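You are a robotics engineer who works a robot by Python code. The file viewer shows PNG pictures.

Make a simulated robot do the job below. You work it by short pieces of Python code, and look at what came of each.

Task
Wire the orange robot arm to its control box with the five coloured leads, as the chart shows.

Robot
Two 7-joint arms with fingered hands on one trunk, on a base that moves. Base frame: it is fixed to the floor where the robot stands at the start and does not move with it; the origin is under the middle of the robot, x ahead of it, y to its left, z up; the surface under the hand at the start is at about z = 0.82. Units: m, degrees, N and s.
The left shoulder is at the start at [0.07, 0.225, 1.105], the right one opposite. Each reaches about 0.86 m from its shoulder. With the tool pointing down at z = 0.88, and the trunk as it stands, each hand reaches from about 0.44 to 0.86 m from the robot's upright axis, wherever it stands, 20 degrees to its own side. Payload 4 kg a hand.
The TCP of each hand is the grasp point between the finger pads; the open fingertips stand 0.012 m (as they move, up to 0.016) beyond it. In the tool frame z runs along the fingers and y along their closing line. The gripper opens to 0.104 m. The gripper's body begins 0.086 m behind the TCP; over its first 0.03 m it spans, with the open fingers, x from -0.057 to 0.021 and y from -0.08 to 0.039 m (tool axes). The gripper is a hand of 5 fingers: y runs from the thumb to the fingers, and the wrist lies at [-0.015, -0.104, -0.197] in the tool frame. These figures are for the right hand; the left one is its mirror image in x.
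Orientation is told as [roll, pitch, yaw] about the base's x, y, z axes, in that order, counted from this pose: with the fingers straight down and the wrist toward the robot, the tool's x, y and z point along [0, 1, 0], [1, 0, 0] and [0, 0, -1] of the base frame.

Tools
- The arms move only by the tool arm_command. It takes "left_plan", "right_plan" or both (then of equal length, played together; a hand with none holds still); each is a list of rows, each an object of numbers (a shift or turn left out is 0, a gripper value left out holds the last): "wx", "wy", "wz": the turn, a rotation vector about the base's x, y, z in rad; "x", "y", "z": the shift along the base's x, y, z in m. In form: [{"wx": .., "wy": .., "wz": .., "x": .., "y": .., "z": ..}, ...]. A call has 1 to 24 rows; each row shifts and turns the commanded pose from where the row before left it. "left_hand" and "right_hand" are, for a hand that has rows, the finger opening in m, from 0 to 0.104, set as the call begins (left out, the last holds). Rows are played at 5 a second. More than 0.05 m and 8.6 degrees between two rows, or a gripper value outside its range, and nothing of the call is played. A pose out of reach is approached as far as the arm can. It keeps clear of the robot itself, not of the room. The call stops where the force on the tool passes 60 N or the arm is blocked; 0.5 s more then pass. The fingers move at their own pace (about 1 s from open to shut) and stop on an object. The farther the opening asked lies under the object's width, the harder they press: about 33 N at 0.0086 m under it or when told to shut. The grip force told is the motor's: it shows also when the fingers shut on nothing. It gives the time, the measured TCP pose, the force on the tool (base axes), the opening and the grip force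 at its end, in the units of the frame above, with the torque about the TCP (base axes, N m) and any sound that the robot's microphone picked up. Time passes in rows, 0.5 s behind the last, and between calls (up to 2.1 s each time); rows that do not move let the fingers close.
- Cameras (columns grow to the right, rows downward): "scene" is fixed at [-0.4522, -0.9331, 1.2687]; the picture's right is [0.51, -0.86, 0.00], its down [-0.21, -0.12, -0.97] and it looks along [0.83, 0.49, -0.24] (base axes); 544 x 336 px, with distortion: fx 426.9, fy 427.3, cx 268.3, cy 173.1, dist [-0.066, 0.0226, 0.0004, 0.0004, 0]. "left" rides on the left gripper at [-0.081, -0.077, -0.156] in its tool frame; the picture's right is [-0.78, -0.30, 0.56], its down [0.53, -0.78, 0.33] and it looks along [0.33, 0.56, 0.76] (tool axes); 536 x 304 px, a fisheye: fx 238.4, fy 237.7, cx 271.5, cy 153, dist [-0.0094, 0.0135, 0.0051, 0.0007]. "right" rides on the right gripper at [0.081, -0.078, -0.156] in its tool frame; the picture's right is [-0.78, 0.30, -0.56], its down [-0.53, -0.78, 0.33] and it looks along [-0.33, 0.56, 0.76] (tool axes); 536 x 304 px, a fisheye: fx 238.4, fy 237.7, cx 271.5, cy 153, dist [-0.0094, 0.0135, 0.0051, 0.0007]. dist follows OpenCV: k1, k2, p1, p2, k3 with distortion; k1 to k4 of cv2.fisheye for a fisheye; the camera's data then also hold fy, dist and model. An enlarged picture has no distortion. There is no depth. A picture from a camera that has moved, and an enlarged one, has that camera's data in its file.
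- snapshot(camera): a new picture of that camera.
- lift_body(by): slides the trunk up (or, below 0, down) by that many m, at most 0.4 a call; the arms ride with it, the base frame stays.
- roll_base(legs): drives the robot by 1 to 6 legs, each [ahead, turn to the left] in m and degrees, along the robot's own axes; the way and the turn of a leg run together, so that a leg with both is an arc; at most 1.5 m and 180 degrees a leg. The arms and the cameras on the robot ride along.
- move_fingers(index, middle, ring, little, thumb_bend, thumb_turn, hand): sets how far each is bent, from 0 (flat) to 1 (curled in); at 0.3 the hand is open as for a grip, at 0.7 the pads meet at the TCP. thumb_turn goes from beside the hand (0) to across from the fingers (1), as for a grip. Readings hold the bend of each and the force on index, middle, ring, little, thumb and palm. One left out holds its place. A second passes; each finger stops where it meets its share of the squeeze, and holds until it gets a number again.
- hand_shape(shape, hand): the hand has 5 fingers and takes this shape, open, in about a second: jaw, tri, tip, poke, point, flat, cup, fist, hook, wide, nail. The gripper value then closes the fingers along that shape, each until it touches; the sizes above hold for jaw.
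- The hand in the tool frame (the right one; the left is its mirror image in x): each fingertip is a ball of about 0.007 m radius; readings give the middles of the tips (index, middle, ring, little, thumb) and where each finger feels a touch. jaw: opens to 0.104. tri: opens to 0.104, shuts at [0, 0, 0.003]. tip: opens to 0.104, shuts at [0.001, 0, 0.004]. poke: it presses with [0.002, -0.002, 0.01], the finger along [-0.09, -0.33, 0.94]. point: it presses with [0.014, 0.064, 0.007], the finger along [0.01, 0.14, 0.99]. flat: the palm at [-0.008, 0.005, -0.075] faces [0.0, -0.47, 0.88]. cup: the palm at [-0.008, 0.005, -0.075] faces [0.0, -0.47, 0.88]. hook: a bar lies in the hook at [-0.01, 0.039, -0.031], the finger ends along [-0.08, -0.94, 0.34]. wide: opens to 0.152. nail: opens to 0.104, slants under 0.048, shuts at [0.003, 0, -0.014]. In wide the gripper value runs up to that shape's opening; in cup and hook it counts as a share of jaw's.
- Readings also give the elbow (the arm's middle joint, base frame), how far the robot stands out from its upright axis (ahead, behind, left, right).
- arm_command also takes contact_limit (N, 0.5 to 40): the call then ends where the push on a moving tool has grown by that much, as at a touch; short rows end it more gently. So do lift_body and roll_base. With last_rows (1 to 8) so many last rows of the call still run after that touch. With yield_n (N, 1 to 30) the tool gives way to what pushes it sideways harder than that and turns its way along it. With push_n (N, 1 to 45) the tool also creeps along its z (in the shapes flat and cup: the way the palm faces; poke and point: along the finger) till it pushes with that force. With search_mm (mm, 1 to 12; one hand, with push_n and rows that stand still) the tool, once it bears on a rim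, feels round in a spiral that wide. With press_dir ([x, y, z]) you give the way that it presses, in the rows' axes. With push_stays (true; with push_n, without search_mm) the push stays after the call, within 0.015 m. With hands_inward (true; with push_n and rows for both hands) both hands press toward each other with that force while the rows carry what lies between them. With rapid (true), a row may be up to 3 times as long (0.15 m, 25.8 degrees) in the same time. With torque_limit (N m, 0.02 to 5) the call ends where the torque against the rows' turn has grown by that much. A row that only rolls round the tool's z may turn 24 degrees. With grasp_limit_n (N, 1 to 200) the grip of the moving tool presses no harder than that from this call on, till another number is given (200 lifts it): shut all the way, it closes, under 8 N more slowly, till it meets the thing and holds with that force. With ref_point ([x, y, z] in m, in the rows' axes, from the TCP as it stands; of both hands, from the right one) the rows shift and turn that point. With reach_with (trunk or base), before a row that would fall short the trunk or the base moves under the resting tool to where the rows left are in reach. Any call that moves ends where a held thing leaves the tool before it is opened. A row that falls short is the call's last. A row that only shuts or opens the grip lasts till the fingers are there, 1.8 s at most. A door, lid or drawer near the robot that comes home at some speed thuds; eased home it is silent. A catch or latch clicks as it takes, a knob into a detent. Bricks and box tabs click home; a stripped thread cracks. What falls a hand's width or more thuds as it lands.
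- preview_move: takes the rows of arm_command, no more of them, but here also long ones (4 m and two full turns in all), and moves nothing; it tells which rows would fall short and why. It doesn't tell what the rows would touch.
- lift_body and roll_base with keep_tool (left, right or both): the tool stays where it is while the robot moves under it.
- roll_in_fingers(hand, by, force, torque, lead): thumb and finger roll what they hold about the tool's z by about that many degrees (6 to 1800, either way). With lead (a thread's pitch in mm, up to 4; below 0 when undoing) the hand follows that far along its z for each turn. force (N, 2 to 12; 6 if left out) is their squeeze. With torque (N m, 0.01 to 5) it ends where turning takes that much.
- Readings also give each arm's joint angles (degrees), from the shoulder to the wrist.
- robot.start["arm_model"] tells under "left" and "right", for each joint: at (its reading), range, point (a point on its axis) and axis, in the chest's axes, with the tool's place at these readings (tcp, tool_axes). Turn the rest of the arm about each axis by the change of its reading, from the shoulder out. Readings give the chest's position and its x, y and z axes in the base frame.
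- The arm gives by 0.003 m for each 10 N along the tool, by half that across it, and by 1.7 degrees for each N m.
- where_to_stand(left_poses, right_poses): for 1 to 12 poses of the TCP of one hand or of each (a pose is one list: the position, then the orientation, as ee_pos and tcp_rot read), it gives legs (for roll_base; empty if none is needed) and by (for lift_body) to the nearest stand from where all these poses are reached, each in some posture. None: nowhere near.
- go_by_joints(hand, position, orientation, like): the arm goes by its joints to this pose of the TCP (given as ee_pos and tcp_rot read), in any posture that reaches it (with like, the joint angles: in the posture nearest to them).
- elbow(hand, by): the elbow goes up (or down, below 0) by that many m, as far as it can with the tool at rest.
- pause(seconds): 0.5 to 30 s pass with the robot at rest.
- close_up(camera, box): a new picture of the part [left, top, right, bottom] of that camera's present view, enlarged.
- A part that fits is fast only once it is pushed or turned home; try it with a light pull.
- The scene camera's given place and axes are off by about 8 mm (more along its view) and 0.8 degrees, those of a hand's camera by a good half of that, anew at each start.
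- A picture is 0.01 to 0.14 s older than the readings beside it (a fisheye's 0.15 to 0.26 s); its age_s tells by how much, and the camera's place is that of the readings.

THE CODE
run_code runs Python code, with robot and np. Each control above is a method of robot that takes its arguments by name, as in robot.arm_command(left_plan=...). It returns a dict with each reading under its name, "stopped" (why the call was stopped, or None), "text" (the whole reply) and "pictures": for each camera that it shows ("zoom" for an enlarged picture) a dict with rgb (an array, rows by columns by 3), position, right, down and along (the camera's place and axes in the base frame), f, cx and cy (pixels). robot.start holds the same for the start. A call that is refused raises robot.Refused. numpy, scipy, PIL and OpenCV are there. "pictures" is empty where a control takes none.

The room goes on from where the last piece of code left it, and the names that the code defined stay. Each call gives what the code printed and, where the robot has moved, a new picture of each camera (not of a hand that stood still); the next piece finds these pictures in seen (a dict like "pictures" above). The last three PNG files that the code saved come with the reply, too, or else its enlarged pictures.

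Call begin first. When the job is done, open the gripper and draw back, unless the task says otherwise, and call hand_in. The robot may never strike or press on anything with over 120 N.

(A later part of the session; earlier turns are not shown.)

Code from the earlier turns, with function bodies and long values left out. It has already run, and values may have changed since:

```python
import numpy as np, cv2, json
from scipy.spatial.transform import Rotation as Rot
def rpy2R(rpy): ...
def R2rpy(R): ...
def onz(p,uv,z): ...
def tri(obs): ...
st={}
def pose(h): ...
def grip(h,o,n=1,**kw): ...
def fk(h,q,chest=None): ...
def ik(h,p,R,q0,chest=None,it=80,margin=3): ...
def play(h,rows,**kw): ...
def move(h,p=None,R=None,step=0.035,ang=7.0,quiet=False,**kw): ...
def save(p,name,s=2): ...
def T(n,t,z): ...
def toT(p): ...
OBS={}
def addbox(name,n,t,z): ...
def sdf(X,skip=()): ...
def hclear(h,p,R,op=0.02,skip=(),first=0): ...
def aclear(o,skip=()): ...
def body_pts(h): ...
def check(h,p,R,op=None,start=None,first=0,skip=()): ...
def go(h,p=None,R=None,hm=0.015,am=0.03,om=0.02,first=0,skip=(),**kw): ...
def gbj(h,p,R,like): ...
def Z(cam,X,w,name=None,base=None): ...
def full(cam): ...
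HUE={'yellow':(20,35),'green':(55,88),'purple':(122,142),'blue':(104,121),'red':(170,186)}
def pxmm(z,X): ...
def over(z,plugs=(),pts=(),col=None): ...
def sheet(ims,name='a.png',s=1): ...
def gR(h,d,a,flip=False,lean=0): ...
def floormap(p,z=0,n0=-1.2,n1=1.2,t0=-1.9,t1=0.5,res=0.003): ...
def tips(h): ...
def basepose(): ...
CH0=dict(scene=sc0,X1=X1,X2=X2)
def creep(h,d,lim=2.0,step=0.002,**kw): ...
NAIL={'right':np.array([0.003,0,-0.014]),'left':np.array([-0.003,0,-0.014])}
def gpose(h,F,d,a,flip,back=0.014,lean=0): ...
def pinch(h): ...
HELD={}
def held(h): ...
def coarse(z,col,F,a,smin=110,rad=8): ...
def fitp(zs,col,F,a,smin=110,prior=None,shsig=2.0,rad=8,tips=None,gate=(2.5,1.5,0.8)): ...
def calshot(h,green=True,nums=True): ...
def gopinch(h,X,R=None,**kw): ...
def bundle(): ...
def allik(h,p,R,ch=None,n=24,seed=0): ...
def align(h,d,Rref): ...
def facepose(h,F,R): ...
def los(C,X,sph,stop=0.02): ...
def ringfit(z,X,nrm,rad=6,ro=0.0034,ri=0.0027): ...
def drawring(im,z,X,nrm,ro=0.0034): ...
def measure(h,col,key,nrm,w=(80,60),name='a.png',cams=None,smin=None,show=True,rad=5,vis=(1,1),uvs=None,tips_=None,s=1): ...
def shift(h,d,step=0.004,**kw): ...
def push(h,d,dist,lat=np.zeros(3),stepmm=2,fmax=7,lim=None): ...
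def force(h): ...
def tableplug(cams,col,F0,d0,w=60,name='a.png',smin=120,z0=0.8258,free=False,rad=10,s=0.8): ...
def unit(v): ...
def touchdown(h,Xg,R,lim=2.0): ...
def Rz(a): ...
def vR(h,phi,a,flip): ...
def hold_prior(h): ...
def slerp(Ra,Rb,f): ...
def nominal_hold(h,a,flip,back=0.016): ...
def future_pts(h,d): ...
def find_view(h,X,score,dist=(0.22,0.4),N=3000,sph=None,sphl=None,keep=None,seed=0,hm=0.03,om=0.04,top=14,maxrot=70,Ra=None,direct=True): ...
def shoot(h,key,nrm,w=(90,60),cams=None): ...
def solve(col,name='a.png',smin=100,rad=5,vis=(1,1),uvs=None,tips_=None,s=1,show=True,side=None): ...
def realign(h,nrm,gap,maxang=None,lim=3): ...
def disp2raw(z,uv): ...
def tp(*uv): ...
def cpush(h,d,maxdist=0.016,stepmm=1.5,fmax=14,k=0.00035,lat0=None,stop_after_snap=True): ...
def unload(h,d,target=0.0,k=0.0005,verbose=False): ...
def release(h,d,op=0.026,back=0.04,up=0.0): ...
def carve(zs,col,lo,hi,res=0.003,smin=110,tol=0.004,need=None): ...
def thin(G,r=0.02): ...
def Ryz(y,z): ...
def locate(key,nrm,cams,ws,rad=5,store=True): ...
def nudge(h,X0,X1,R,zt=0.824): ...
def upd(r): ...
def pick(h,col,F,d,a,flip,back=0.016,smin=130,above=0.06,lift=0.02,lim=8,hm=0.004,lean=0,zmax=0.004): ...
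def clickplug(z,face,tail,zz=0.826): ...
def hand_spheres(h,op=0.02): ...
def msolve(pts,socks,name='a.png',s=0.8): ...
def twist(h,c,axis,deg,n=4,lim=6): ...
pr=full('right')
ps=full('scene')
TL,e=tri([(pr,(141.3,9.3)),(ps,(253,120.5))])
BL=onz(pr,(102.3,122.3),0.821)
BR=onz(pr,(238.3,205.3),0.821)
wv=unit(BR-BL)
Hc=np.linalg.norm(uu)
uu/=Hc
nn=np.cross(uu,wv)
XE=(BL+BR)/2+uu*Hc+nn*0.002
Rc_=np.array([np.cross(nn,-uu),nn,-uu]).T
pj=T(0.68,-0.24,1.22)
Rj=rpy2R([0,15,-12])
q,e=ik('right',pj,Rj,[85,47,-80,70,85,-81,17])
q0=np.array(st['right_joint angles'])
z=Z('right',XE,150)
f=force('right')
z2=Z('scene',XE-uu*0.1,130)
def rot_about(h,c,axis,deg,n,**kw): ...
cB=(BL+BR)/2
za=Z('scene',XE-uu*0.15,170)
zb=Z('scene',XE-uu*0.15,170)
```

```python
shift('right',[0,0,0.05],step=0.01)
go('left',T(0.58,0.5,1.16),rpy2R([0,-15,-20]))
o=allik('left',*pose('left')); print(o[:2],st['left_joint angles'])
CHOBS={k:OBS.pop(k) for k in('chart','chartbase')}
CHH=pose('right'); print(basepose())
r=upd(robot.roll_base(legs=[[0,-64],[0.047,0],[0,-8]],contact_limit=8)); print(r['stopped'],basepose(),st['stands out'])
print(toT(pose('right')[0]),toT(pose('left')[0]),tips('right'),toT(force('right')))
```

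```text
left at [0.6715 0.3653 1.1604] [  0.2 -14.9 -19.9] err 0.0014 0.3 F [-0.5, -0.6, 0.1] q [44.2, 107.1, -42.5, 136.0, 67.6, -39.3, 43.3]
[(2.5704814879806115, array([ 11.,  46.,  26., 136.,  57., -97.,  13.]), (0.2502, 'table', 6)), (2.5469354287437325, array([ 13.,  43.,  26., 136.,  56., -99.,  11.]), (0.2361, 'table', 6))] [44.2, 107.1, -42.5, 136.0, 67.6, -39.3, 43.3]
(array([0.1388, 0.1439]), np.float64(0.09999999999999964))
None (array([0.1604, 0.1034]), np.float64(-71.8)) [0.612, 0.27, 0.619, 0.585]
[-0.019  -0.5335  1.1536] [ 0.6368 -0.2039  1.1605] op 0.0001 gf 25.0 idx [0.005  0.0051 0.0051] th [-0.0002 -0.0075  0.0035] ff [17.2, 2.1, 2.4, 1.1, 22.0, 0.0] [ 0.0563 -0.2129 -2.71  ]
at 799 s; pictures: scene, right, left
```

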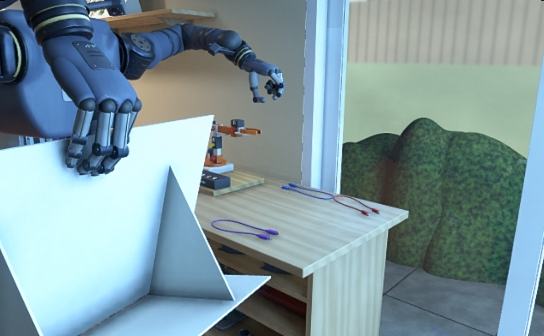

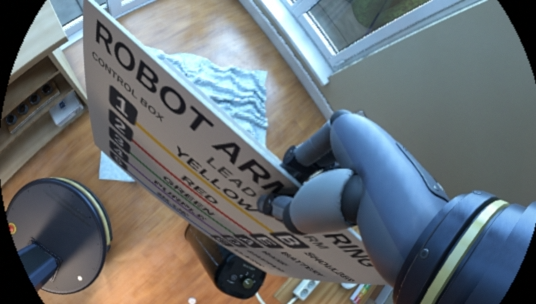

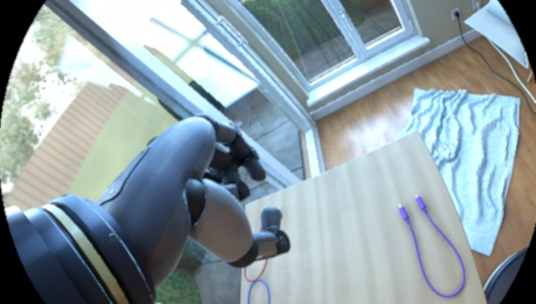

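```python
pj=T(0.78,-0.22,1.06); Rj=gR('left',T(0,1,0),10,False)
o=allik('left',pj,Rj,n=16); print(o[:3])
Rb=gR('left',T(0,1,0),35,False); pb_=T(0.917,-0.03,0.826)-Rb@NAIL['left']; o2=allik('left',pb_,Rb,n=16); print(o2[:3])
q,e=ik('left',pj,Rj,o2[0][1]); print(q,e)
q0=np.array(st['left_joint angles']); print([(aclear(fk('left',q0+(q-q0)*f)[2]),np.round(toT(fk('left',q0+(q-q0)*f)[0]),2),np.round(toT(fk('left',q0+(q-q0)*f)[2][3]),2)) for f in (0,0.25,0.5,0.75,1)])
```

```text
[(4.348720147758382, array([  81.,   68.,  -83.,   99.,   51., -105.,   95.]), (0.1805, 'Dm', 6)), (3.7635150124188197, array([  77.,   68.,  -79.,   99.,   50., -106.,   94.]), (0.1745, 'Dm', 6)), (3.2140369031141836, array([  74.,   68.,  -74.,   99.,   48., -107.,   93.]), (0.1688, 'Dm', 6))]
[(29.26320187502175, array([ 14.,  25.,  27.,  66., -34., -79.,  31.]), (0.0805, 'toparm', 13)), (21.80366535321806, array([ 10.,  35.,  12.,  66., -19., -84.,  41.]), (0.0639, 'toparm', 13)), (20.28598700731449, array([ 10.,  37.,   9.,  66., -15., -85.,  43.]), (0.0601, 'toparm', 12))]
[  37.6186    9.9077   18.813    99.3501  -40.8205 -111.8624   22.3582] 7.334358895559615e-06
[((0.2755, 'Cm', 6), array([ 0.64, -0.2 ,  1.16]), array([0.69, 0.25, 1.36])), ((0.1692, 'Dm', 6), array([ 0.7 , -0.3 ,  1.24]), array([0.72, 0.16, 1.26])), ((0.1119, 'toparm', 6), array([ 0.78, -0.32,  1.3 ]), array([0.7 , 0.07, 1.17])), ((0.1357, 'toparm', 6), array([ 0.84, -0.28,  1.23]), array([ 0.63, -0.01,  1.09])), ((0.1608, 'table', 6), array([ 0.78, -0.22,  1.06]), array([ 0.52, -0.08,  1.04]))]
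at 799 s; pictures: none, as the robot has not moved
```

```python
pj=T(0.76,-0.27,1.06); Rj=gR('left',T(0.3,1,0),0,False); Rj=Rot.from_rotvec(T(0,-1,0)*np.radians(10)).as_matrix()@Rj
q,e=ik('left',pj,Rj,q); print(q,e)
gbj('left',pj,Rj,q)
gopinch('left',T(0.88,-0.08,0.93),gR('left',T(0,1,0),20,False)); upd(robot.pause(seconds=0.6))
print(aclear(fk('left',st['left_joint angles'])[2]))
z=Z('left',T(0.935,-0.03,0.826),130,'a.png')
```

```text
[ 31.0964   6.354   16.4652 107.9198 -31.1077 -98.1842  19.3933] 7.078476258982269e-07
gbj None [0.6868, -0.4241, 1.0599] [2.8, -9.4, -29.0] [32.2, 48.1, -18.9, 108.0, 10.7, -106.7, 64.0]
left at [ 0.8459 -0.2575  0.919 ] [ 19.9  -0.1 -12.4] err 0.0017 0.2 F [0.7, 0.3, 0.1] q [2.5, 60.1, -4.0, 91.1, 19.0, -95.4, 65.9]
(0.0724, 'toparm', 12)
at 805 s; pictures: scene, left, a.png
```

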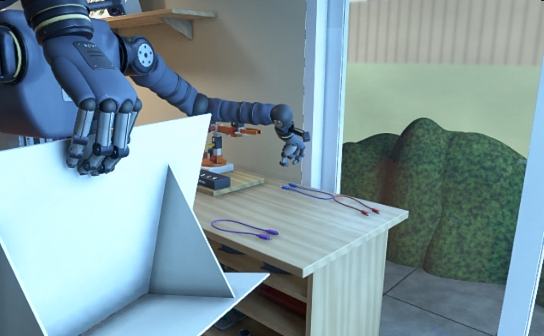

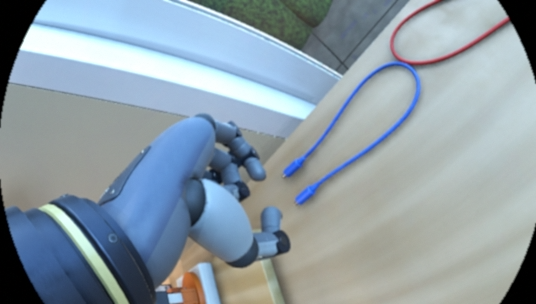

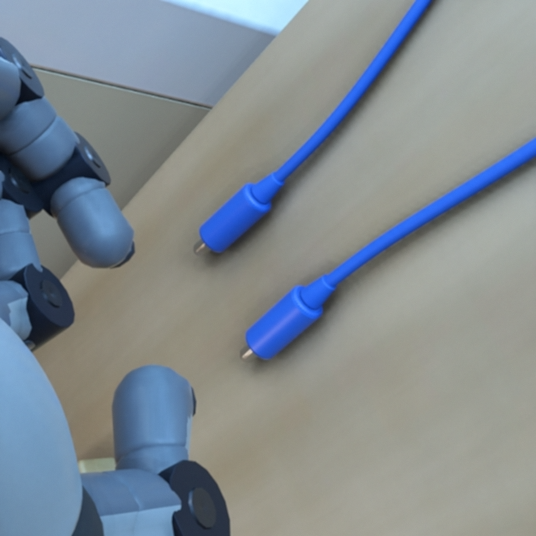

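```python
Fb,db=clickplug(z,(259,349),(306,301)); Fb1,db1=clickplug(z,(211,241),(257,196))
r=upd(robot.elbow(hand='left',by=-0.1)); print(st['left_joint angles'],aclear(fk('left',st['left_joint angles'])[2]))
def pick(h,col,F,d,a,flip,back=0.016,smin=130,above=0.06,lift=0.02,lim=8,hm=0.004,lean=0,zmax=0.004,off=0.0,op=0.022,refine=True):
    R=gR(h,d,a,flip,lean); Xg=F-d*back+R[:,1]*off
    grip(h,op,grasp_limit_n=lim)
    if gopinch(h,Xg+[0,0,above],R,quiet=True) is None: return
    if gopinch(h,Xg+[0,0,0.016],R,hm=hm,step=0.015,quiet=True) is None: return
    upd(robot.pause(seconds=0.6))
    z=Z(h,F-d*0.013,90); F2,a2,sh,n=fitp([z],col,F,d,smin=smin,prior=lambda F_,a_:np.r_[(F_[2]-a_[2]*0.013-F[2])/0.0003,a_[2]/0.03],rad=6)
    print('refined',np.round(toT(F2-F)*1000,1),toT(a2),n,'arm',aclear(fk(h,st[h+'_joint angles'])[2])); ims=[over(z,[(F2,a2)])]
    if refine and np.linalg.norm(F2-F)<0.006 and n[0]>80: F=F2; d=unit([a2[0],a2[1],0])
    else: print('refinement not used')
    R=gR(h,d,a,flip,lean); Xg=F-d*back+R[:,1]*off
    touchdown(h,Xg,R)
    if pinch(h)[2]>Xg[2]+zmax:
        print('too high, not closing'); ims.append(Z(h,Xg,120)['rgb']); sheet(ims,'a.png',0.8); return False
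    grip(h,0.0,n=3,grasp_limit_n=lim); print(tips(h),st.get(h+'_touch'))
    shift(h,[0,0,lift],step=0.005); upd(robot.pause(seconds=0.5)); print(tips(h))
    at=R.T@d; HELD[h]=(NAIL[h]+np.array([0,-0.002,0.004])+at*back,at)
    F0,a0=held(h); z=Z(h,F0-a0*0.013,80); ims.append(over(z,[(F0,a0)])); sheet(ims,'a.png',0.8); return True
pick('left','blue',Fb,db,25,False,smin=120,back=0.013,off=-0.002,op=0.02)
```

```text
click [ 0.9072 -0.0198  0.826 ] [-0.0958  0.9954  0.    ] len 0.026
click [ 0.9515 -0.018   0.826 ] [0.0027 1.     0.    ] len 0.027
[7.2, 35.8, 18.5, 91.0, -8.7, -97.8, 39.9] (0.0862, 'toparm', 12)
refined [ 1.1 -1.9  0. ] [-0.0195  0.9997 -0.012 ] [191] arm (0.0546, 'toparm', 13)
STOPPED stopped in row 7 (left hand): the force on the tool changed by as much as was asked; the commanded pose now lies on the row's line, as far along as the tool got
tips z [np.float64(0.8272), np.float64(0.8286)] pinch [ 0.9058 -0.0336  0.8281] [0.8, 0.1, 0.0, 0.0, 0.1, 0.0] [[-0.0055, 0.0127, -0.0067], None, None, None, None]
op 0.0072 gf 3.7 idx [-0.0036  0.0088 -0.014 ] th [-0.0033 -0.013  -0.0164] ff [3.0, 0.1, 0.1, 0.1, 3.1, 0.0] [[-0.002, 0.0041, -0.0124], None, None, None, [-0.0031, -0.0069, -0.013]]
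op 0.0070 gf 3.8 idx [-0.0036  0.0088 -0.014 ] th [-0.0027 -0.0124 -0.0151] ff [2.7, 0.0, 0.0, 0.0, 2.6, 0.0]
at 816 s; pictures: scene, left, a.png
```

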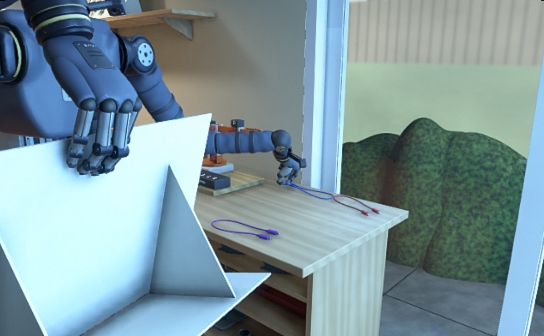

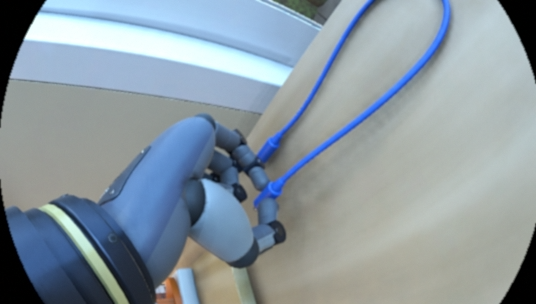

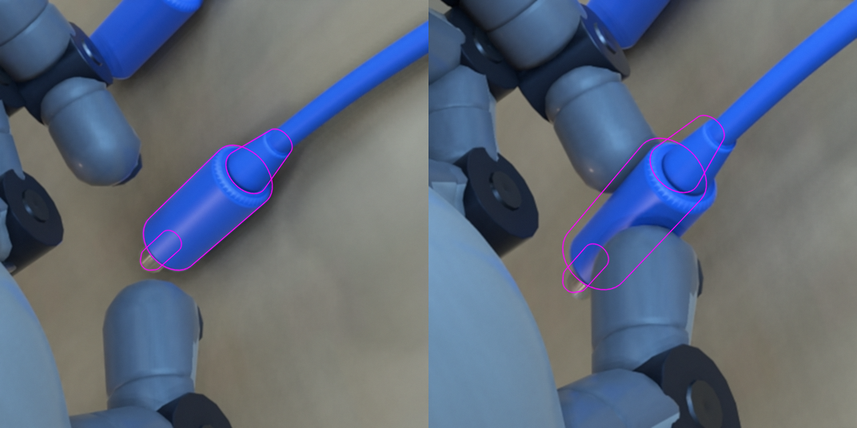

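```python
grip('left',0.0,n=2,grasp_limit_n=12)
gopinch('left',T(0.86,-0.12,0.87),pose('left')[1],step=0.015,hm=0.004)
gopinch('left',T(0.74,-0.17,0.88),gR('left',T(0.2,1,0),10,False),step=0.015)
r=upd(robot.roll_base(legs=[[0,40]],keep_tool='left')); print(r['stopped'],basepose(),toT(pinch('left')),st['left_joint angles'],tips('left'))
print(toT(pose('right')[0]),toT(force('right')))
```

```text
left at [ 0.8167 -0.29    0.8565] [ 24.9  -0.1 -11. ] err 0.0022 0.0 F [0.5, 0.4, 0.0] q [13.9, 29.7, 9.8, 78.8, -17.8, -94.6, 45.1]
left at [ 0.6901 -0.3185  0.8664] [ 10.    0.3 -23.5] err 0.0011 0.3 F [0.7, -0.3, -0.1] q [2.5, 20.9, 8.5, 104.7, -14.0, -94.1, 47.0]
None (array([0.1569, 0.1027]), np.float64(-32.0)) [ 0.7387 -0.1744  0.8791] [35.1, -8.4, -27.4, 65.1, -24.2, -81.8, 45.3] op 0.0069 gf 5.0 idx [-0.0036  0.0088 -0.014 ] th [-0.0026 -0.0125 -0.0162] ff [4.0, 0.1, 0.1, 0.0, 3.9, 0.0]
[ 0.4296 -0.5028  1.1532] [-0.0309  0.0956 -2.74  ]
at 829 s; pictures: scene, right, left
```

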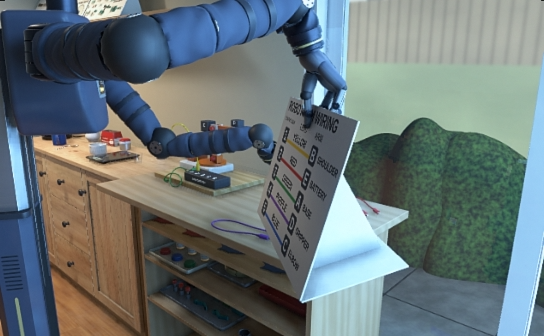

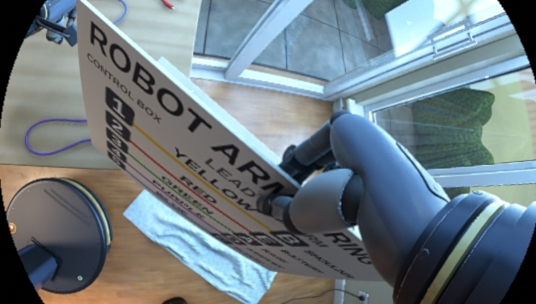

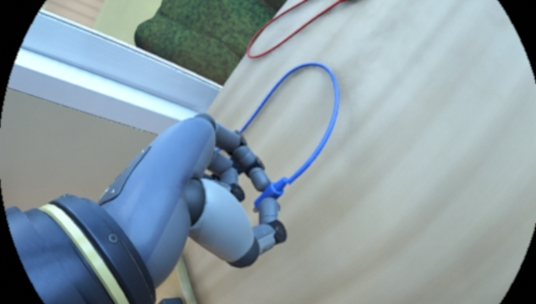

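```python
def chart_obs():
    p,R=pose('right'); OBS['heldchart']=(p+R@np.array([0,0.075,0.125]),R,np.array([0.215,0.085,0.17]))
chart_obs(); print(hclear('left',*pose('left'),skip=('table',)))
for X,d,a_ in [(T(0.66,-0.05,0.88),T(0.2,1,0),10),(T(0.58,0.06,0.865),T(0.2,1,0),15),(T(0.535,0.17,0.85),T(0.2,1,0),20)]:
    r=gopinch('left',X,gR('left',d,a_,False),step=0.015,hm=0.01)
    if r is None or r['stopped']: break
upd(robot.pause(seconds=0.5)); z=Z('scene',T(0.65,-0.05,0.83),150); save(z,'a.png',1.5)
```

```text
(0.0685, 'heldchart', 21)
left at [ 0.6379 -0.1828  0.8686] [  9.9   0.1 -23.8] err 0.0023 0.3 F [-0.7, 0.1, -0.5] q [17.4, 11.6, -37.5, 103.2, -16.1, -96.3, 50.2]
left at [ 0.5803 -0.0583  0.8518] [ 15.    0.  -23.3] err 0.0020 0.2 F [0.6, 0.0, -0.1] q [-0.7, 22.7, -40.4, 122.8, -23.2, -101.1, 53.7]
left at [0.5629 0.0605 0.8382] [ 19.8  -0.  -23.4] err 0.0012 0.2 F [0.2, -0.2, -0.3] q [-18.3, 37.5, -38.5, 133.2, -26.6, -97.3, 61.0]
at 840 s; pictures: scene, left, a.png
```

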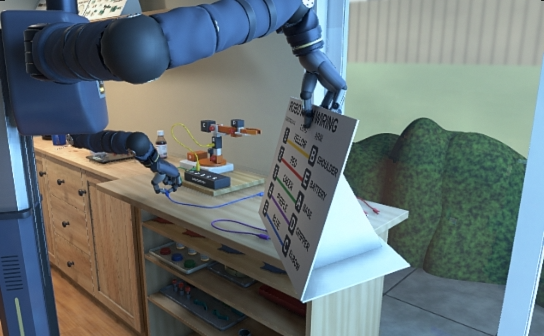

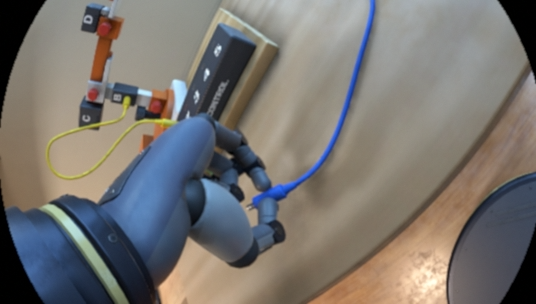

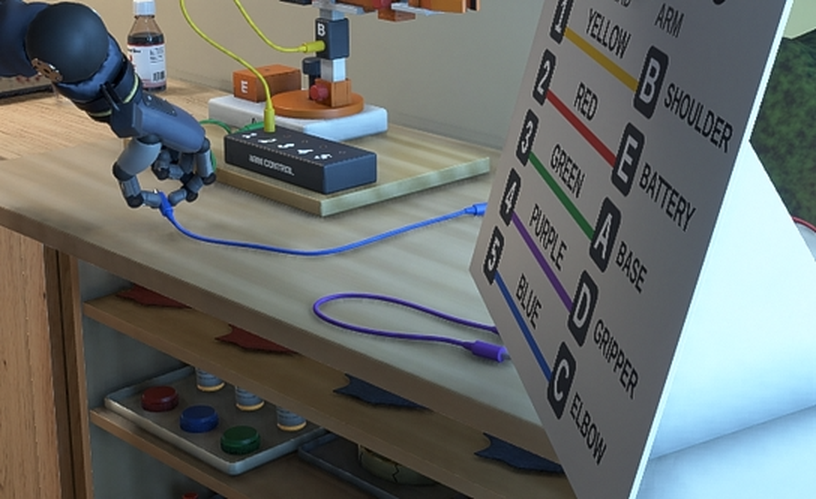

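```python
def putdown(h,op=0.026,up=0.04):
    creep(h,[0,0,-(pinch(h)[2]-0.824)],1.5,0.002); print('down at',toT(pinch(h)),tips(h))
    grip(h,op,n=3); shift(h,[0,0,up],step=0.008)
gopinch('left',T(0.525,0.17,0.838),gR('left',T(0.1,1,0),20,False),step=0.01,hm=0.004)
putdown('left')
ps=full('scene'); print(toT(onz(z,(484/1.5,209/1.5),0.826)))
gopinch('left',T(0.62,0.02,0.95),gR('left',T(0.2,1,0),0,False))
gopinch('left',T(0.74,-0.03,0.93),gR('left',T(1,1,0),0,False)); upd(robot.pause(seconds=0.5))
print(st['left_joint angles']); z=Z('left',T(0.80,-0.06,0.826),150,'a.png')
```

```text
left at [0.5513 0.0635 0.828 ] [ 20.   -0.2 -18.2] err 0.0024 0.4 F [-0.2, 0.9, 0.2] q [-18.3, 34.2, -40.1, 130.9, -29.6, -100.3, 64.3]
STOPPED stopped in row 5 (left hand): the force on the tool changed by as much as was asked; the commanded pose now lies on the row's line, as far along as the tool got
down at [0.5248 0.1693 0.8335] op 0.0052 gf 5.0 idx [-0.0043  0.0094 -0.0128] th [-0.0027 -0.0126 -0.0149] ff [4.7, 0.0, 0.0, 0.1, 4.6, 0.1]
[ 0.7918 -0.0332  0.826 ]
left at [ 0.6105 -0.1093  0.9375] [  0.6   0.2 -23.3] err 0.0019 0.7 F [-0.2, 0.8, -0.5] q [7.9, 20.2, -29.7, 129.4, -8.2, -103.6, 50.3]
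left at [ 0.7197 -0.1849  0.9149] [ -0.5   0.  -57.2] err 0.0014 0.5 F [0.0, 0.0, -0.2] q [22.6, 28.5, -25.0, 102.8, 26.7, -74.1, 16.6]
[22.5, 28.5, -25.0, 103.0, 26.5, -73.9, 16.7]
at 852 s; pictures: scene, left, a.png
```

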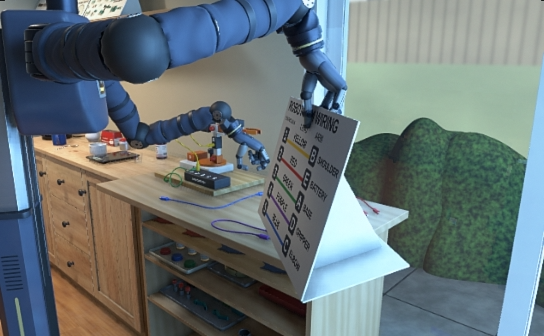

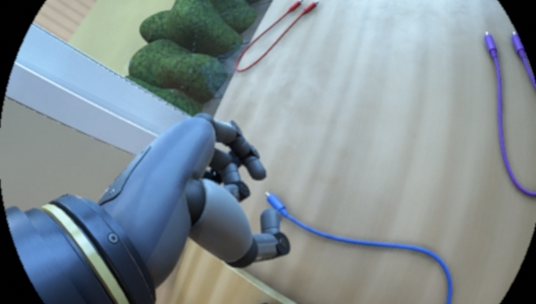

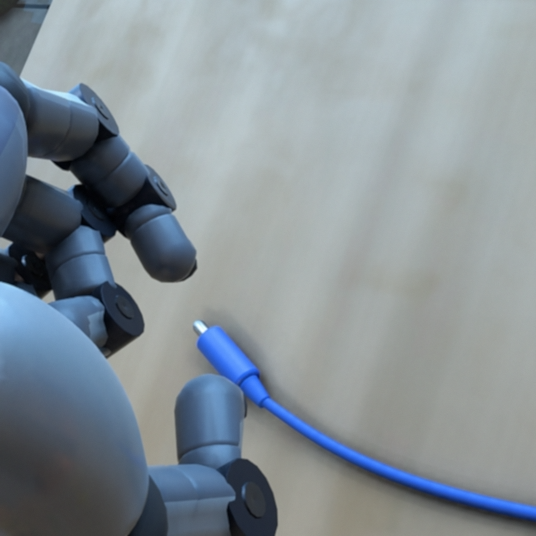

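```python
Fb1,db1=clickplug(z,(208,335),(249,379))
for a_ in (25,35):
    p,R=gpose('left',Fb1,db1,a_,False); print(a_,hclear('left',p,R,skip=('table',)),check('left',p+[0,0,0.02],R))
ok=pick('left','blue',Fb1,db1,35,False,smin=120,back=0.013)
```

```text
click [ 0.809  -0.0273  0.826 ] [ 0.9296 -0.3687  0.    ] len 0.026
25 (-0.0126, 'toparm', 20) {'hand': (-0.0126, 'toparm', 20), 'arm': (0.005, 'toparm', 16), 'oth': 0.33, 'ik': 0.0, 'q': array([ 33.,  36., -40.,  74.,  75., -49., -81.])}
35 (0.0098, 'box', 21) {'hand': (0.0145, 'toparm', 20), 'arm': (0.0309, 'toparm', 16), 'oth': 0.33, 'ik': 0.0, 'q': array([ 31.,  41., -47.,  79.,  74., -34., -80.])}
NOT MOVED (clearance): {'hand': (0.0074, 'toparm', 19), 'arm': (0.031, 'toparm', 16), 'oth': 0.33, 'ik': 0.0, 'q': array([ 32.,  43., -44.,  85.,  71., -39., -75.])}
at 852 s; pictures: scene, left
```

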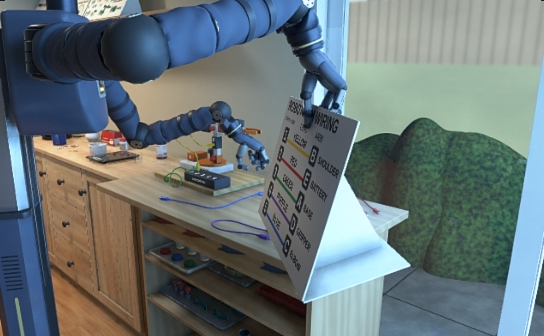

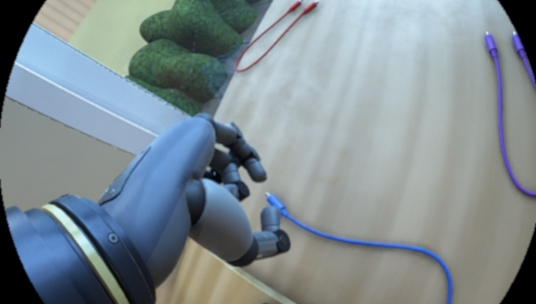

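```python
dq=Rz(20)@db1; Cq=Fb1-db1*0.013
p,R=gpose('left',Cq+dq*0.013,dq,25,False,back=0.013); print(hclear('left',p,R,skip=('table',)),check('left',p+[0,0,0.06],R))
ok=pick('left','blue',Cq+dq*0.013,dq,25,False,smin=120,back=0.013,op=0.026,refine=False,above=0.04)
```

```text
(0.0261, 'toparm', 20) {'hand': (0.0101, 'toparm', 18), 'arm': (0.0458, 'toparm', 16), 'oth': 0.33, 'ik': 0.0, 'q': array([ 30.,  39., -39.,  88.,  50., -48., -41.])}
NOT MOVED (clearance): {'hand': (0.0118, 'toparm', 19), 'arm': (0.0425, 'toparm', 16), 'oth': 0.33, 'ik': 0.0, 'q': array([ 30.,  38., -40.,  85.,  50., -45., -43.])}
at 853 s; pictures: scene, left
```

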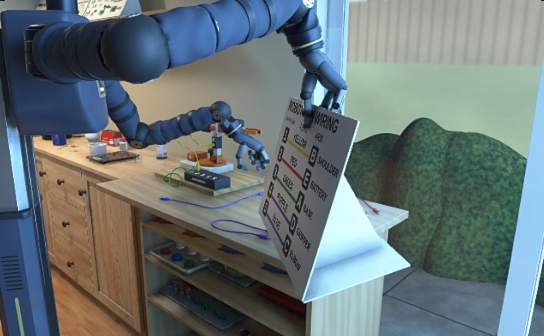

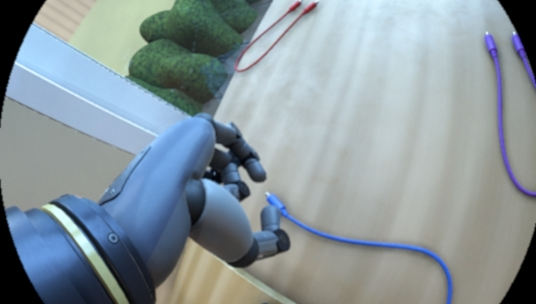

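```python
gopinch('left',T(0.75,-0.045,0.87),gR('left',dq,25,False))
ok=pick('left','blue',Cq+dq*0.013,dq,25,False,smin=120,back=0.013,op=0.026,refine=False,above=0.025,lift=0.015)
```

```text
left at [ 0.733  -0.2053  0.856 ] [  25.1    0.1 -104.3] err 0.0029 0.5 F [0.1, -0.1, -0.9] q [27.3, 36.7, -42.2, 92.9, 40.8, -47.5, -32.6]
refined [-3.3 -4.  -0.1] [ 0.9132 -0.4076 -0.0029] [200] arm (0.0443, 'toparm', 16)
refinement not used
STOPPED stopped in row 8 (left hand): the force on the tool changed by as much as was asked; the commanded pose now lies on the row's line, as far along as the tool got
tips z [np.float64(0.8295), np.float64(0.8298)] pinch [ 0.796  -0.0229  0.8287] [1.2, 0.0, 0.0, 0.0, 0.0, 0.0] [[-0.0061, 0.0151, -0.0069], None, None, None, None]
op 0.0076 gf 4.1 idx [-0.0045  0.0091 -0.0141] th [-0.0033 -0.0127 -0.0154] ff [6.2, 0.1, 0.0, 0.1, 5.3, 0.0] [[-0.0025, 0.0042, -0.0109], None, None, None, [-0.0033, -0.0062, -0.0137]]
op 0.0070 gf 3.5 idx [-0.0045  0.0091 -0.0141] th [-0.0032 -0.013  -0.0153] ff [2.7, 0.0, 0.1, 0.0, 2.8, 0.0]
at 864 s; pictures: scene, left, a.png
```

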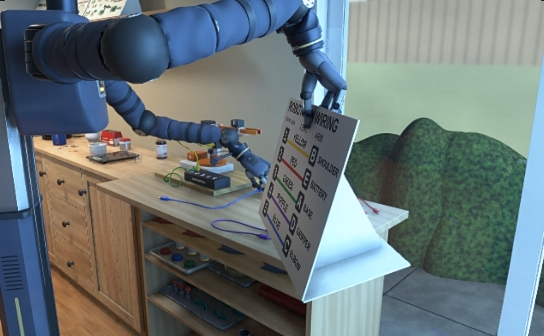

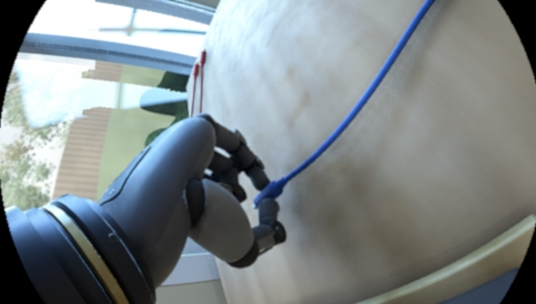

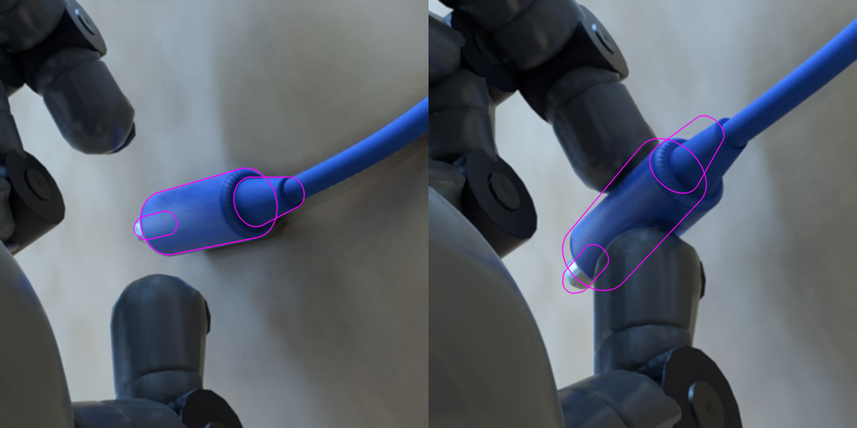

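```python
grip('left',0.0,n=2,grasp_limit_n=12)
for X,d in [(T(0.755,-0.035,0.85),T(1,0.6,0)),(T(0.68,-0.01,0.85),T(0.2,1,0)),(T(0.615,0.06,0.85),T(-0.1,1,0)),(T(0.585,0.135,0.84),T(0,1,0))]:
    r=gopinch('left',X,gR('left',d,25,False),step=0.015,hm=0.004,quiet=True)
    if r is None or r['stopped']: break
putdown('left')
gopinch('left',T(0.62,0.08,0.97),gR('left',T(0.5,1,0),0,False)); upd(robot.pause(seconds=0.5))
z=Z('scene',T(0.58,0.0,0.83),130); save(z,'a.png',1.5); save(floormap(full('left'),0.823,0.42,0.82,-0.35,0.35,0.001),'b.png',1)
```

```text
STOPPED stopped in row 7 (left hand): the force on the tool changed by as much as was asked; the commanded pose now lies on the row's line, as far along as the tool got
down at [0.5874 0.1346 0.8295] op 0.0065 gf 5.8 idx [-0.0036  0.0084 -0.0141] th [-0.0032 -0.013  -0.0153] ff [5.2, 0.0, 0.0, 0.0, 4.5, 0.0]
left at [ 0.6255 -0.0515  0.9563] [ -0.1  -0.1 -38.9] err 0.0013 0.2 F [0.6, -0.1, 0.0] q [-5.3, 18.1, -6.5, 139.1, 5.9, -95.4, 21.9]
at 882 s; pictures: scene, left, a.png, b.png
```

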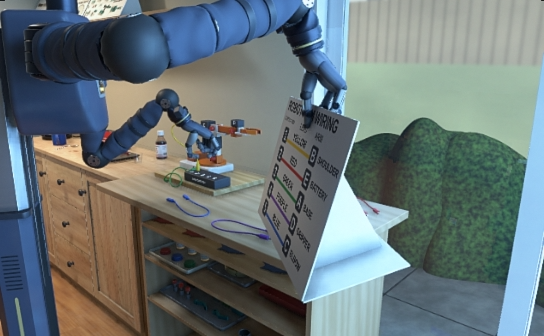

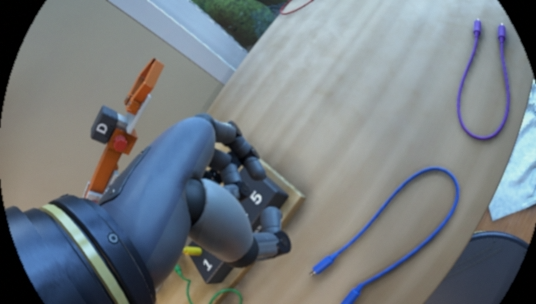

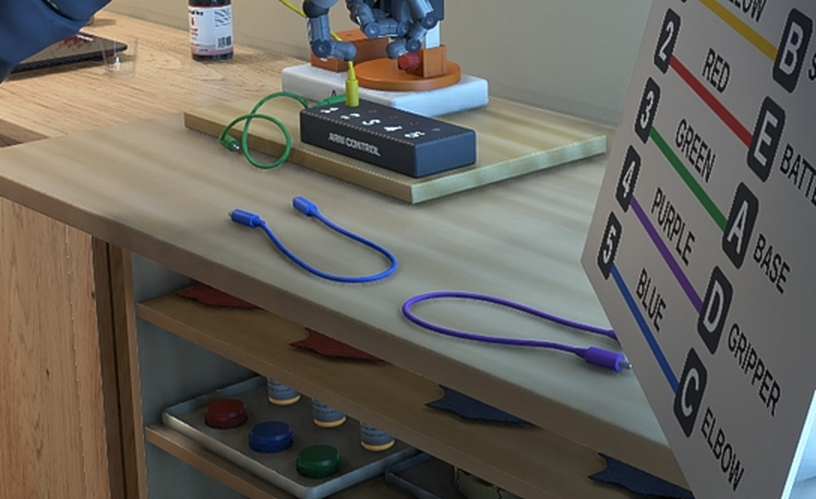

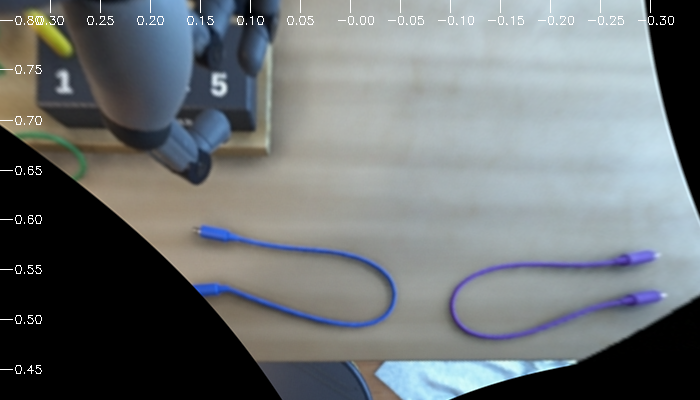

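```python
def sweep_check(deg,hands=('left','right')):
    c=np.array([*st['robot x, y, heading'][:2],0]); out={}
    for h in hands:
        X,r=body_pts(h); best=(9,)
        for f in np.linspace(0,1,15):
            Y=(X-c)@Rz(deg*f).T+c; d,w=sdf(Y,('heldchart',)); d=d-r; i=d.argmin(); best=min(best,(round(float(d[i]),3),w[i],int(i),round(f,2)))
        out[h]=best
    return out
addbox('yloop',(0.66,0.8),(0.26,0.40),(0.9,1.06))
gopinch('left',T(0.72,-0.1,0.98),gR('left',T(0,-1,0),15,True))
print(st['left_joint angles'],toT(st['left_elbow']),sweep_check(-40))
if min(v[0] for v in sweep_check(-40).values())>0.03:
    r=upd(robot.roll_base(legs=[[0,-41]],contact_limit=8)); print(r['stopped'],basepose()); chart_obs()
    gopinch('left',T(0.83,-0.36,0.92),gR('left',T(0,-1,0),25,True)); upd(robot.pause(seconds=0.5))
    z=Z('left',T(0.895,-0.385,0.826),130,'a.png')
```

```text
left at [ 0.683  -0.2496  0.9662] [-14.9   0.  -12. ] err 0.0012 0.2 F [-0.2, 0.5, 0.2] q [27.1, 11.4, -28.8, 104.9, -3.2, -93.3, 64.5]
[27.1, 11.4, -28.8, 104.9, -3.2, -93.3, 64.5] [0.5105 0.2163 1.0052] {'left': (0.084, 'toparm', 16, np.float64(0.0)), 'right': (0.325, 'table', 0, np.float64(0.0))}
None (array([0.163, 0.1  ]), np.float64(-72.0))
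left at [ 0.734  -0.53    0.9051] [-24.9  -0.2 -12.1] err 0.0011 0.2 F [0.0, 0.2, 0.2] q [26.3, 28.0, -1.1, 73.9, -0.8, -66.4, 77.0]
at 893 s; pictures: scene, right, left, a.png
```

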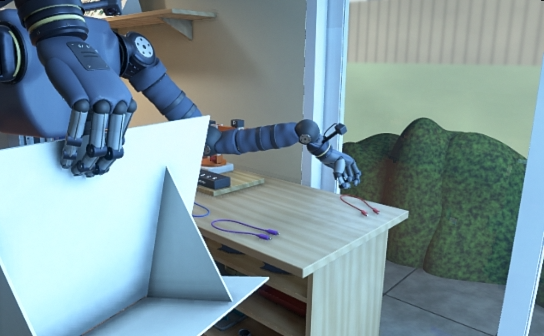

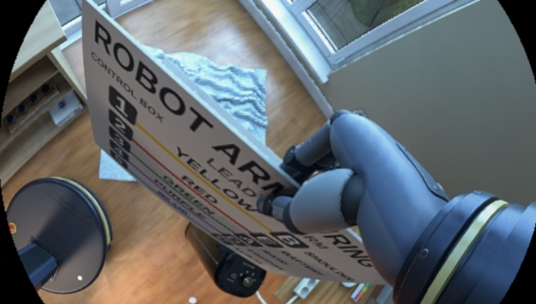

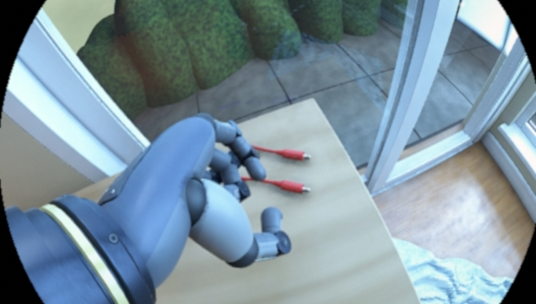

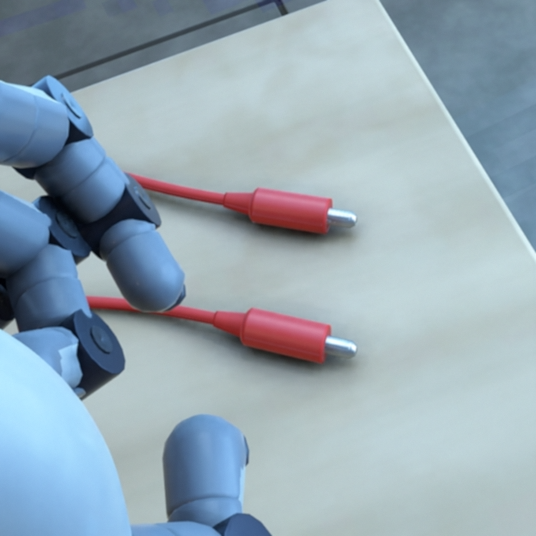

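```python
Fr,dr=clickplug(z,(327,344),(246,326)); Fr1,dr1=clickplug(z,(329,216),(254,205))
HUE['red']=(170,184)
ok=pick('left','red',Fr,dr,33,True,smin=90,back=0.016,off=-0.002,op=0.02,hm=0.003)
```

```text
click [ 0.8619 -0.3968  0.826 ] [-0.5795 -0.815   0.    ] len 0.026
click [ 0.9038 -0.414   0.826 ] [-0.5505 -0.8348  0.    ] len 0.026
refined [-0.1 -0.3  0.1] [-0.5819 -0.8132 -0.0067] [248] arm (0.129, 'table', 16)
tips z [np.float64(0.8296), np.float64(0.8299)] pinch [ 0.8688 -0.3793  0.8299] [0.0, 0.0, 0.1, 0.0, 0.0, 0.0] None
op 0.0051 gf 3.7 idx [-0.0042  0.008  -0.0127] th [-0.0031 -0.0129 -0.0149] ff [3.5, 0.1, 0.0, 0.0, 3.4, 0.0] [[-0.0035, 0.003, -0.0097], None, None, None, [-0.0027, -0.0086, -0.0102]]
op 0.0051 gf 4.0 idx [-0.0041  0.0081 -0.014 ] th [-0.0031 -0.0129 -0.0149] ff [3.0, 0.1, 0.1, 0.0, 2.9, 0.0]
at 904 s; pictures: scene, left, a.png
```

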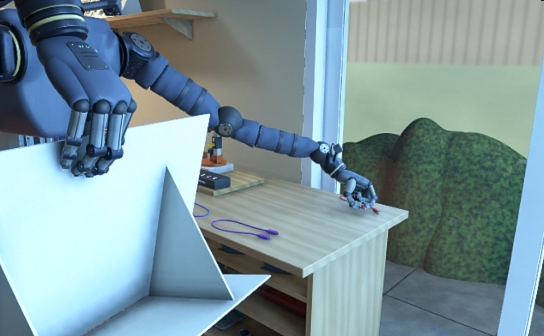

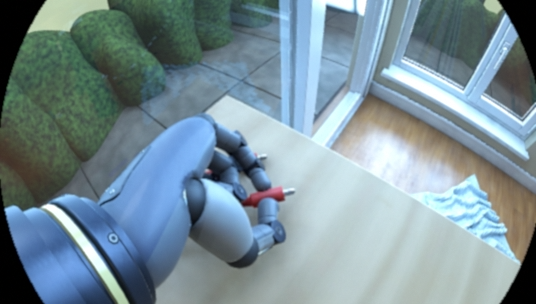

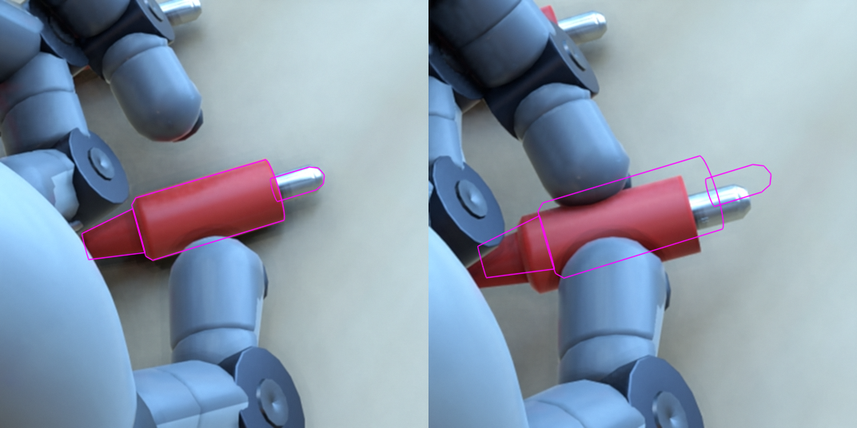

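```python
def touchdown(h,Xg,R,lim=2.0):
    move(h,np.array(Xg)+[0,0,0.009]-R@NAIL[h],R,step=0.005,quiet=True,contact_limit=3)
    if st['stopped']: print('early touch',st[h+'_touch'],st[h+'_finger forces'])
    else:
        creep(h,[0,0,-0.014],lim,0.0015)
        if not st['stopped']: creep(h,[0,0,-0.006],lim,0.001)
    p,R=pose(h); f=np.array(st[h+'_fingertips']); print('tips z',[round(float((p+R@f[i])[2]),4) for i in(0,4)],'pinch',toT(pinch(h)),st[h+'_finger forces'],st.get(h+'_touch'))
grip('left',0.0,n=2,grasp_limit_n=8)
Rr_=pose('left')[1]
gopinch('left',T(0.78,-0.33,0.85),Rr_,step=0.012,hm=0.004,quiet=True)
gopinch('left',T(0.70,-0.17,0.85),Rr_,step=0.012,hm=0.004); print(tips('left'))
r=upd(robot.roll_base(legs=[[0,42]],keep_tool='left')); print(r['stopped'],basepose(),toT(pinch('left')),st['left_joint angles'],tips('left')); chart_obs()
print(hclear('left',*pose('left'),skip=('table',)),aclear(fk('left',st['left_joint angles'])[2]))
putdown('left',up=0.03); upd(robot.pause(seconds=0.5))
z=Z('left',pinch('left')-[0,0,0.03],150,'a.png')
```

```text
left at [ 0.6451 -0.3173  0.8365] [-32.5   0.  -47.6] err 0.0006 0.1 F [-0.7, 0.3, 0.5] q [-25.5, 31.3, 19.3, 104.3, 44.2, -39.7, 35.5]
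op 0.0051 gf 3.4 idx [-0.0041  0.0081 -0.014 ] th [-0.0031 -0.0129 -0.0149] ff [3.4, 0.1, 0.0, 0.1, 3.0, 0.0]
None (array([0.1613, 0.1025]), np.float64(-30.2)) [ 0.7019 -0.1674  0.8495] [23.5, 8.9, -25.1, 75.3, 36.4, -49.0, 20.6] op 0.0059 gf 3.3 idx [-0.0041  0.0081 -0.014 ] th [-0.0031 -0.0129 -0.0149] ff [3.5, 0.1, 0.0, 0.1, 3.5, 0.0]
(0.0913, 'toparm', 20) (0.0954, 'box', 14)
STOPPED stopped in row 12 (left hand): the force on the tool changed by as much as was asked; the commanded pose now lies on the row's line, as far along as the tool got
down at [ 0.7006 -0.1665  0.8299] op 0.0052 gf 3.9 idx [-0.0041  0.0081 -0.014 ] th [-0.0031 -0.0129 -0.0149] ff [3.3, 0.0, 0.1, 0.0, 3.4, 0.1]
at 925 s; pictures: scene, right, left, a.png
```

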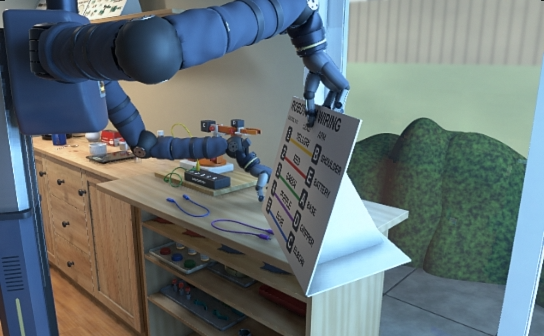

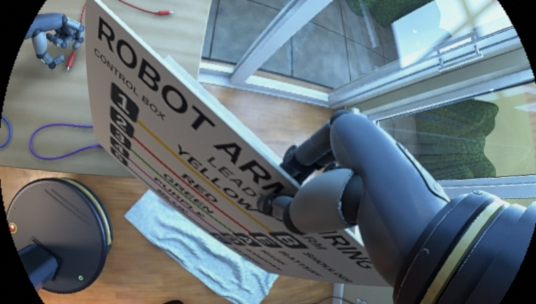

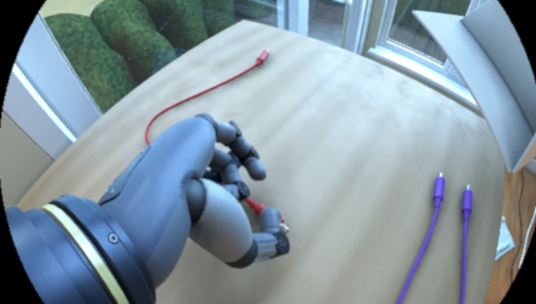

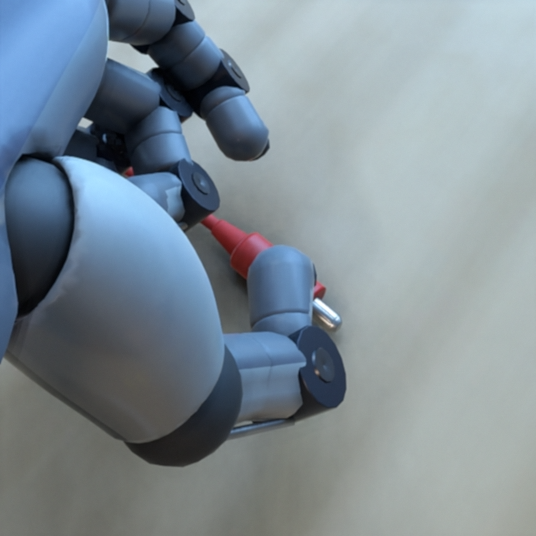

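```python
Fr,dr=clickplug(z,(312,301),(248,255))
for dy_ in (0,15,25):
    dq=Rz(dy_)@dr; p,R=gpose('left',Fr-dr*0.016+dq*0.016,dq,33,True); print(dy_,hclear('left',p,R,skip=('table',)),check('left',p+[0,0,0.02],R))
```

```text
click [ 0.6826 -0.1628  0.826 ] [-1.    -0.009  0.   ] len 0.022
0 (0.0462, 'toparm', 20) {'hand': (0.0171, 'table', 7), 'arm': (0.0285, 'toparm', 15), 'oth': 0.329, 'ik': 0.0037, 'q': array([ 61.,  -2., -36.,   4.,  84., -73., -63.])}
15 (0.0302, 'toparm', 20) {'hand': (0.0171, 'table', 7), 'arm': (0.0305, 'toparm', 16), 'oth': 0.33, 'ik': 0.0, 'q': array([ 44.,   9., -36.,  43.,  79., -64., -33.])}
25 (0.035, 'toparm', 20) {'hand': (0.0171, 'table', 7), 'arm': (0.0397, 'toparm', 16), 'oth': 0.33, 'ik': 0.0, 'q': array([ 38.,  13., -36.,  55.,  74., -57., -19.])}
at 925 s; pictures: none, as the robot has not moved
```

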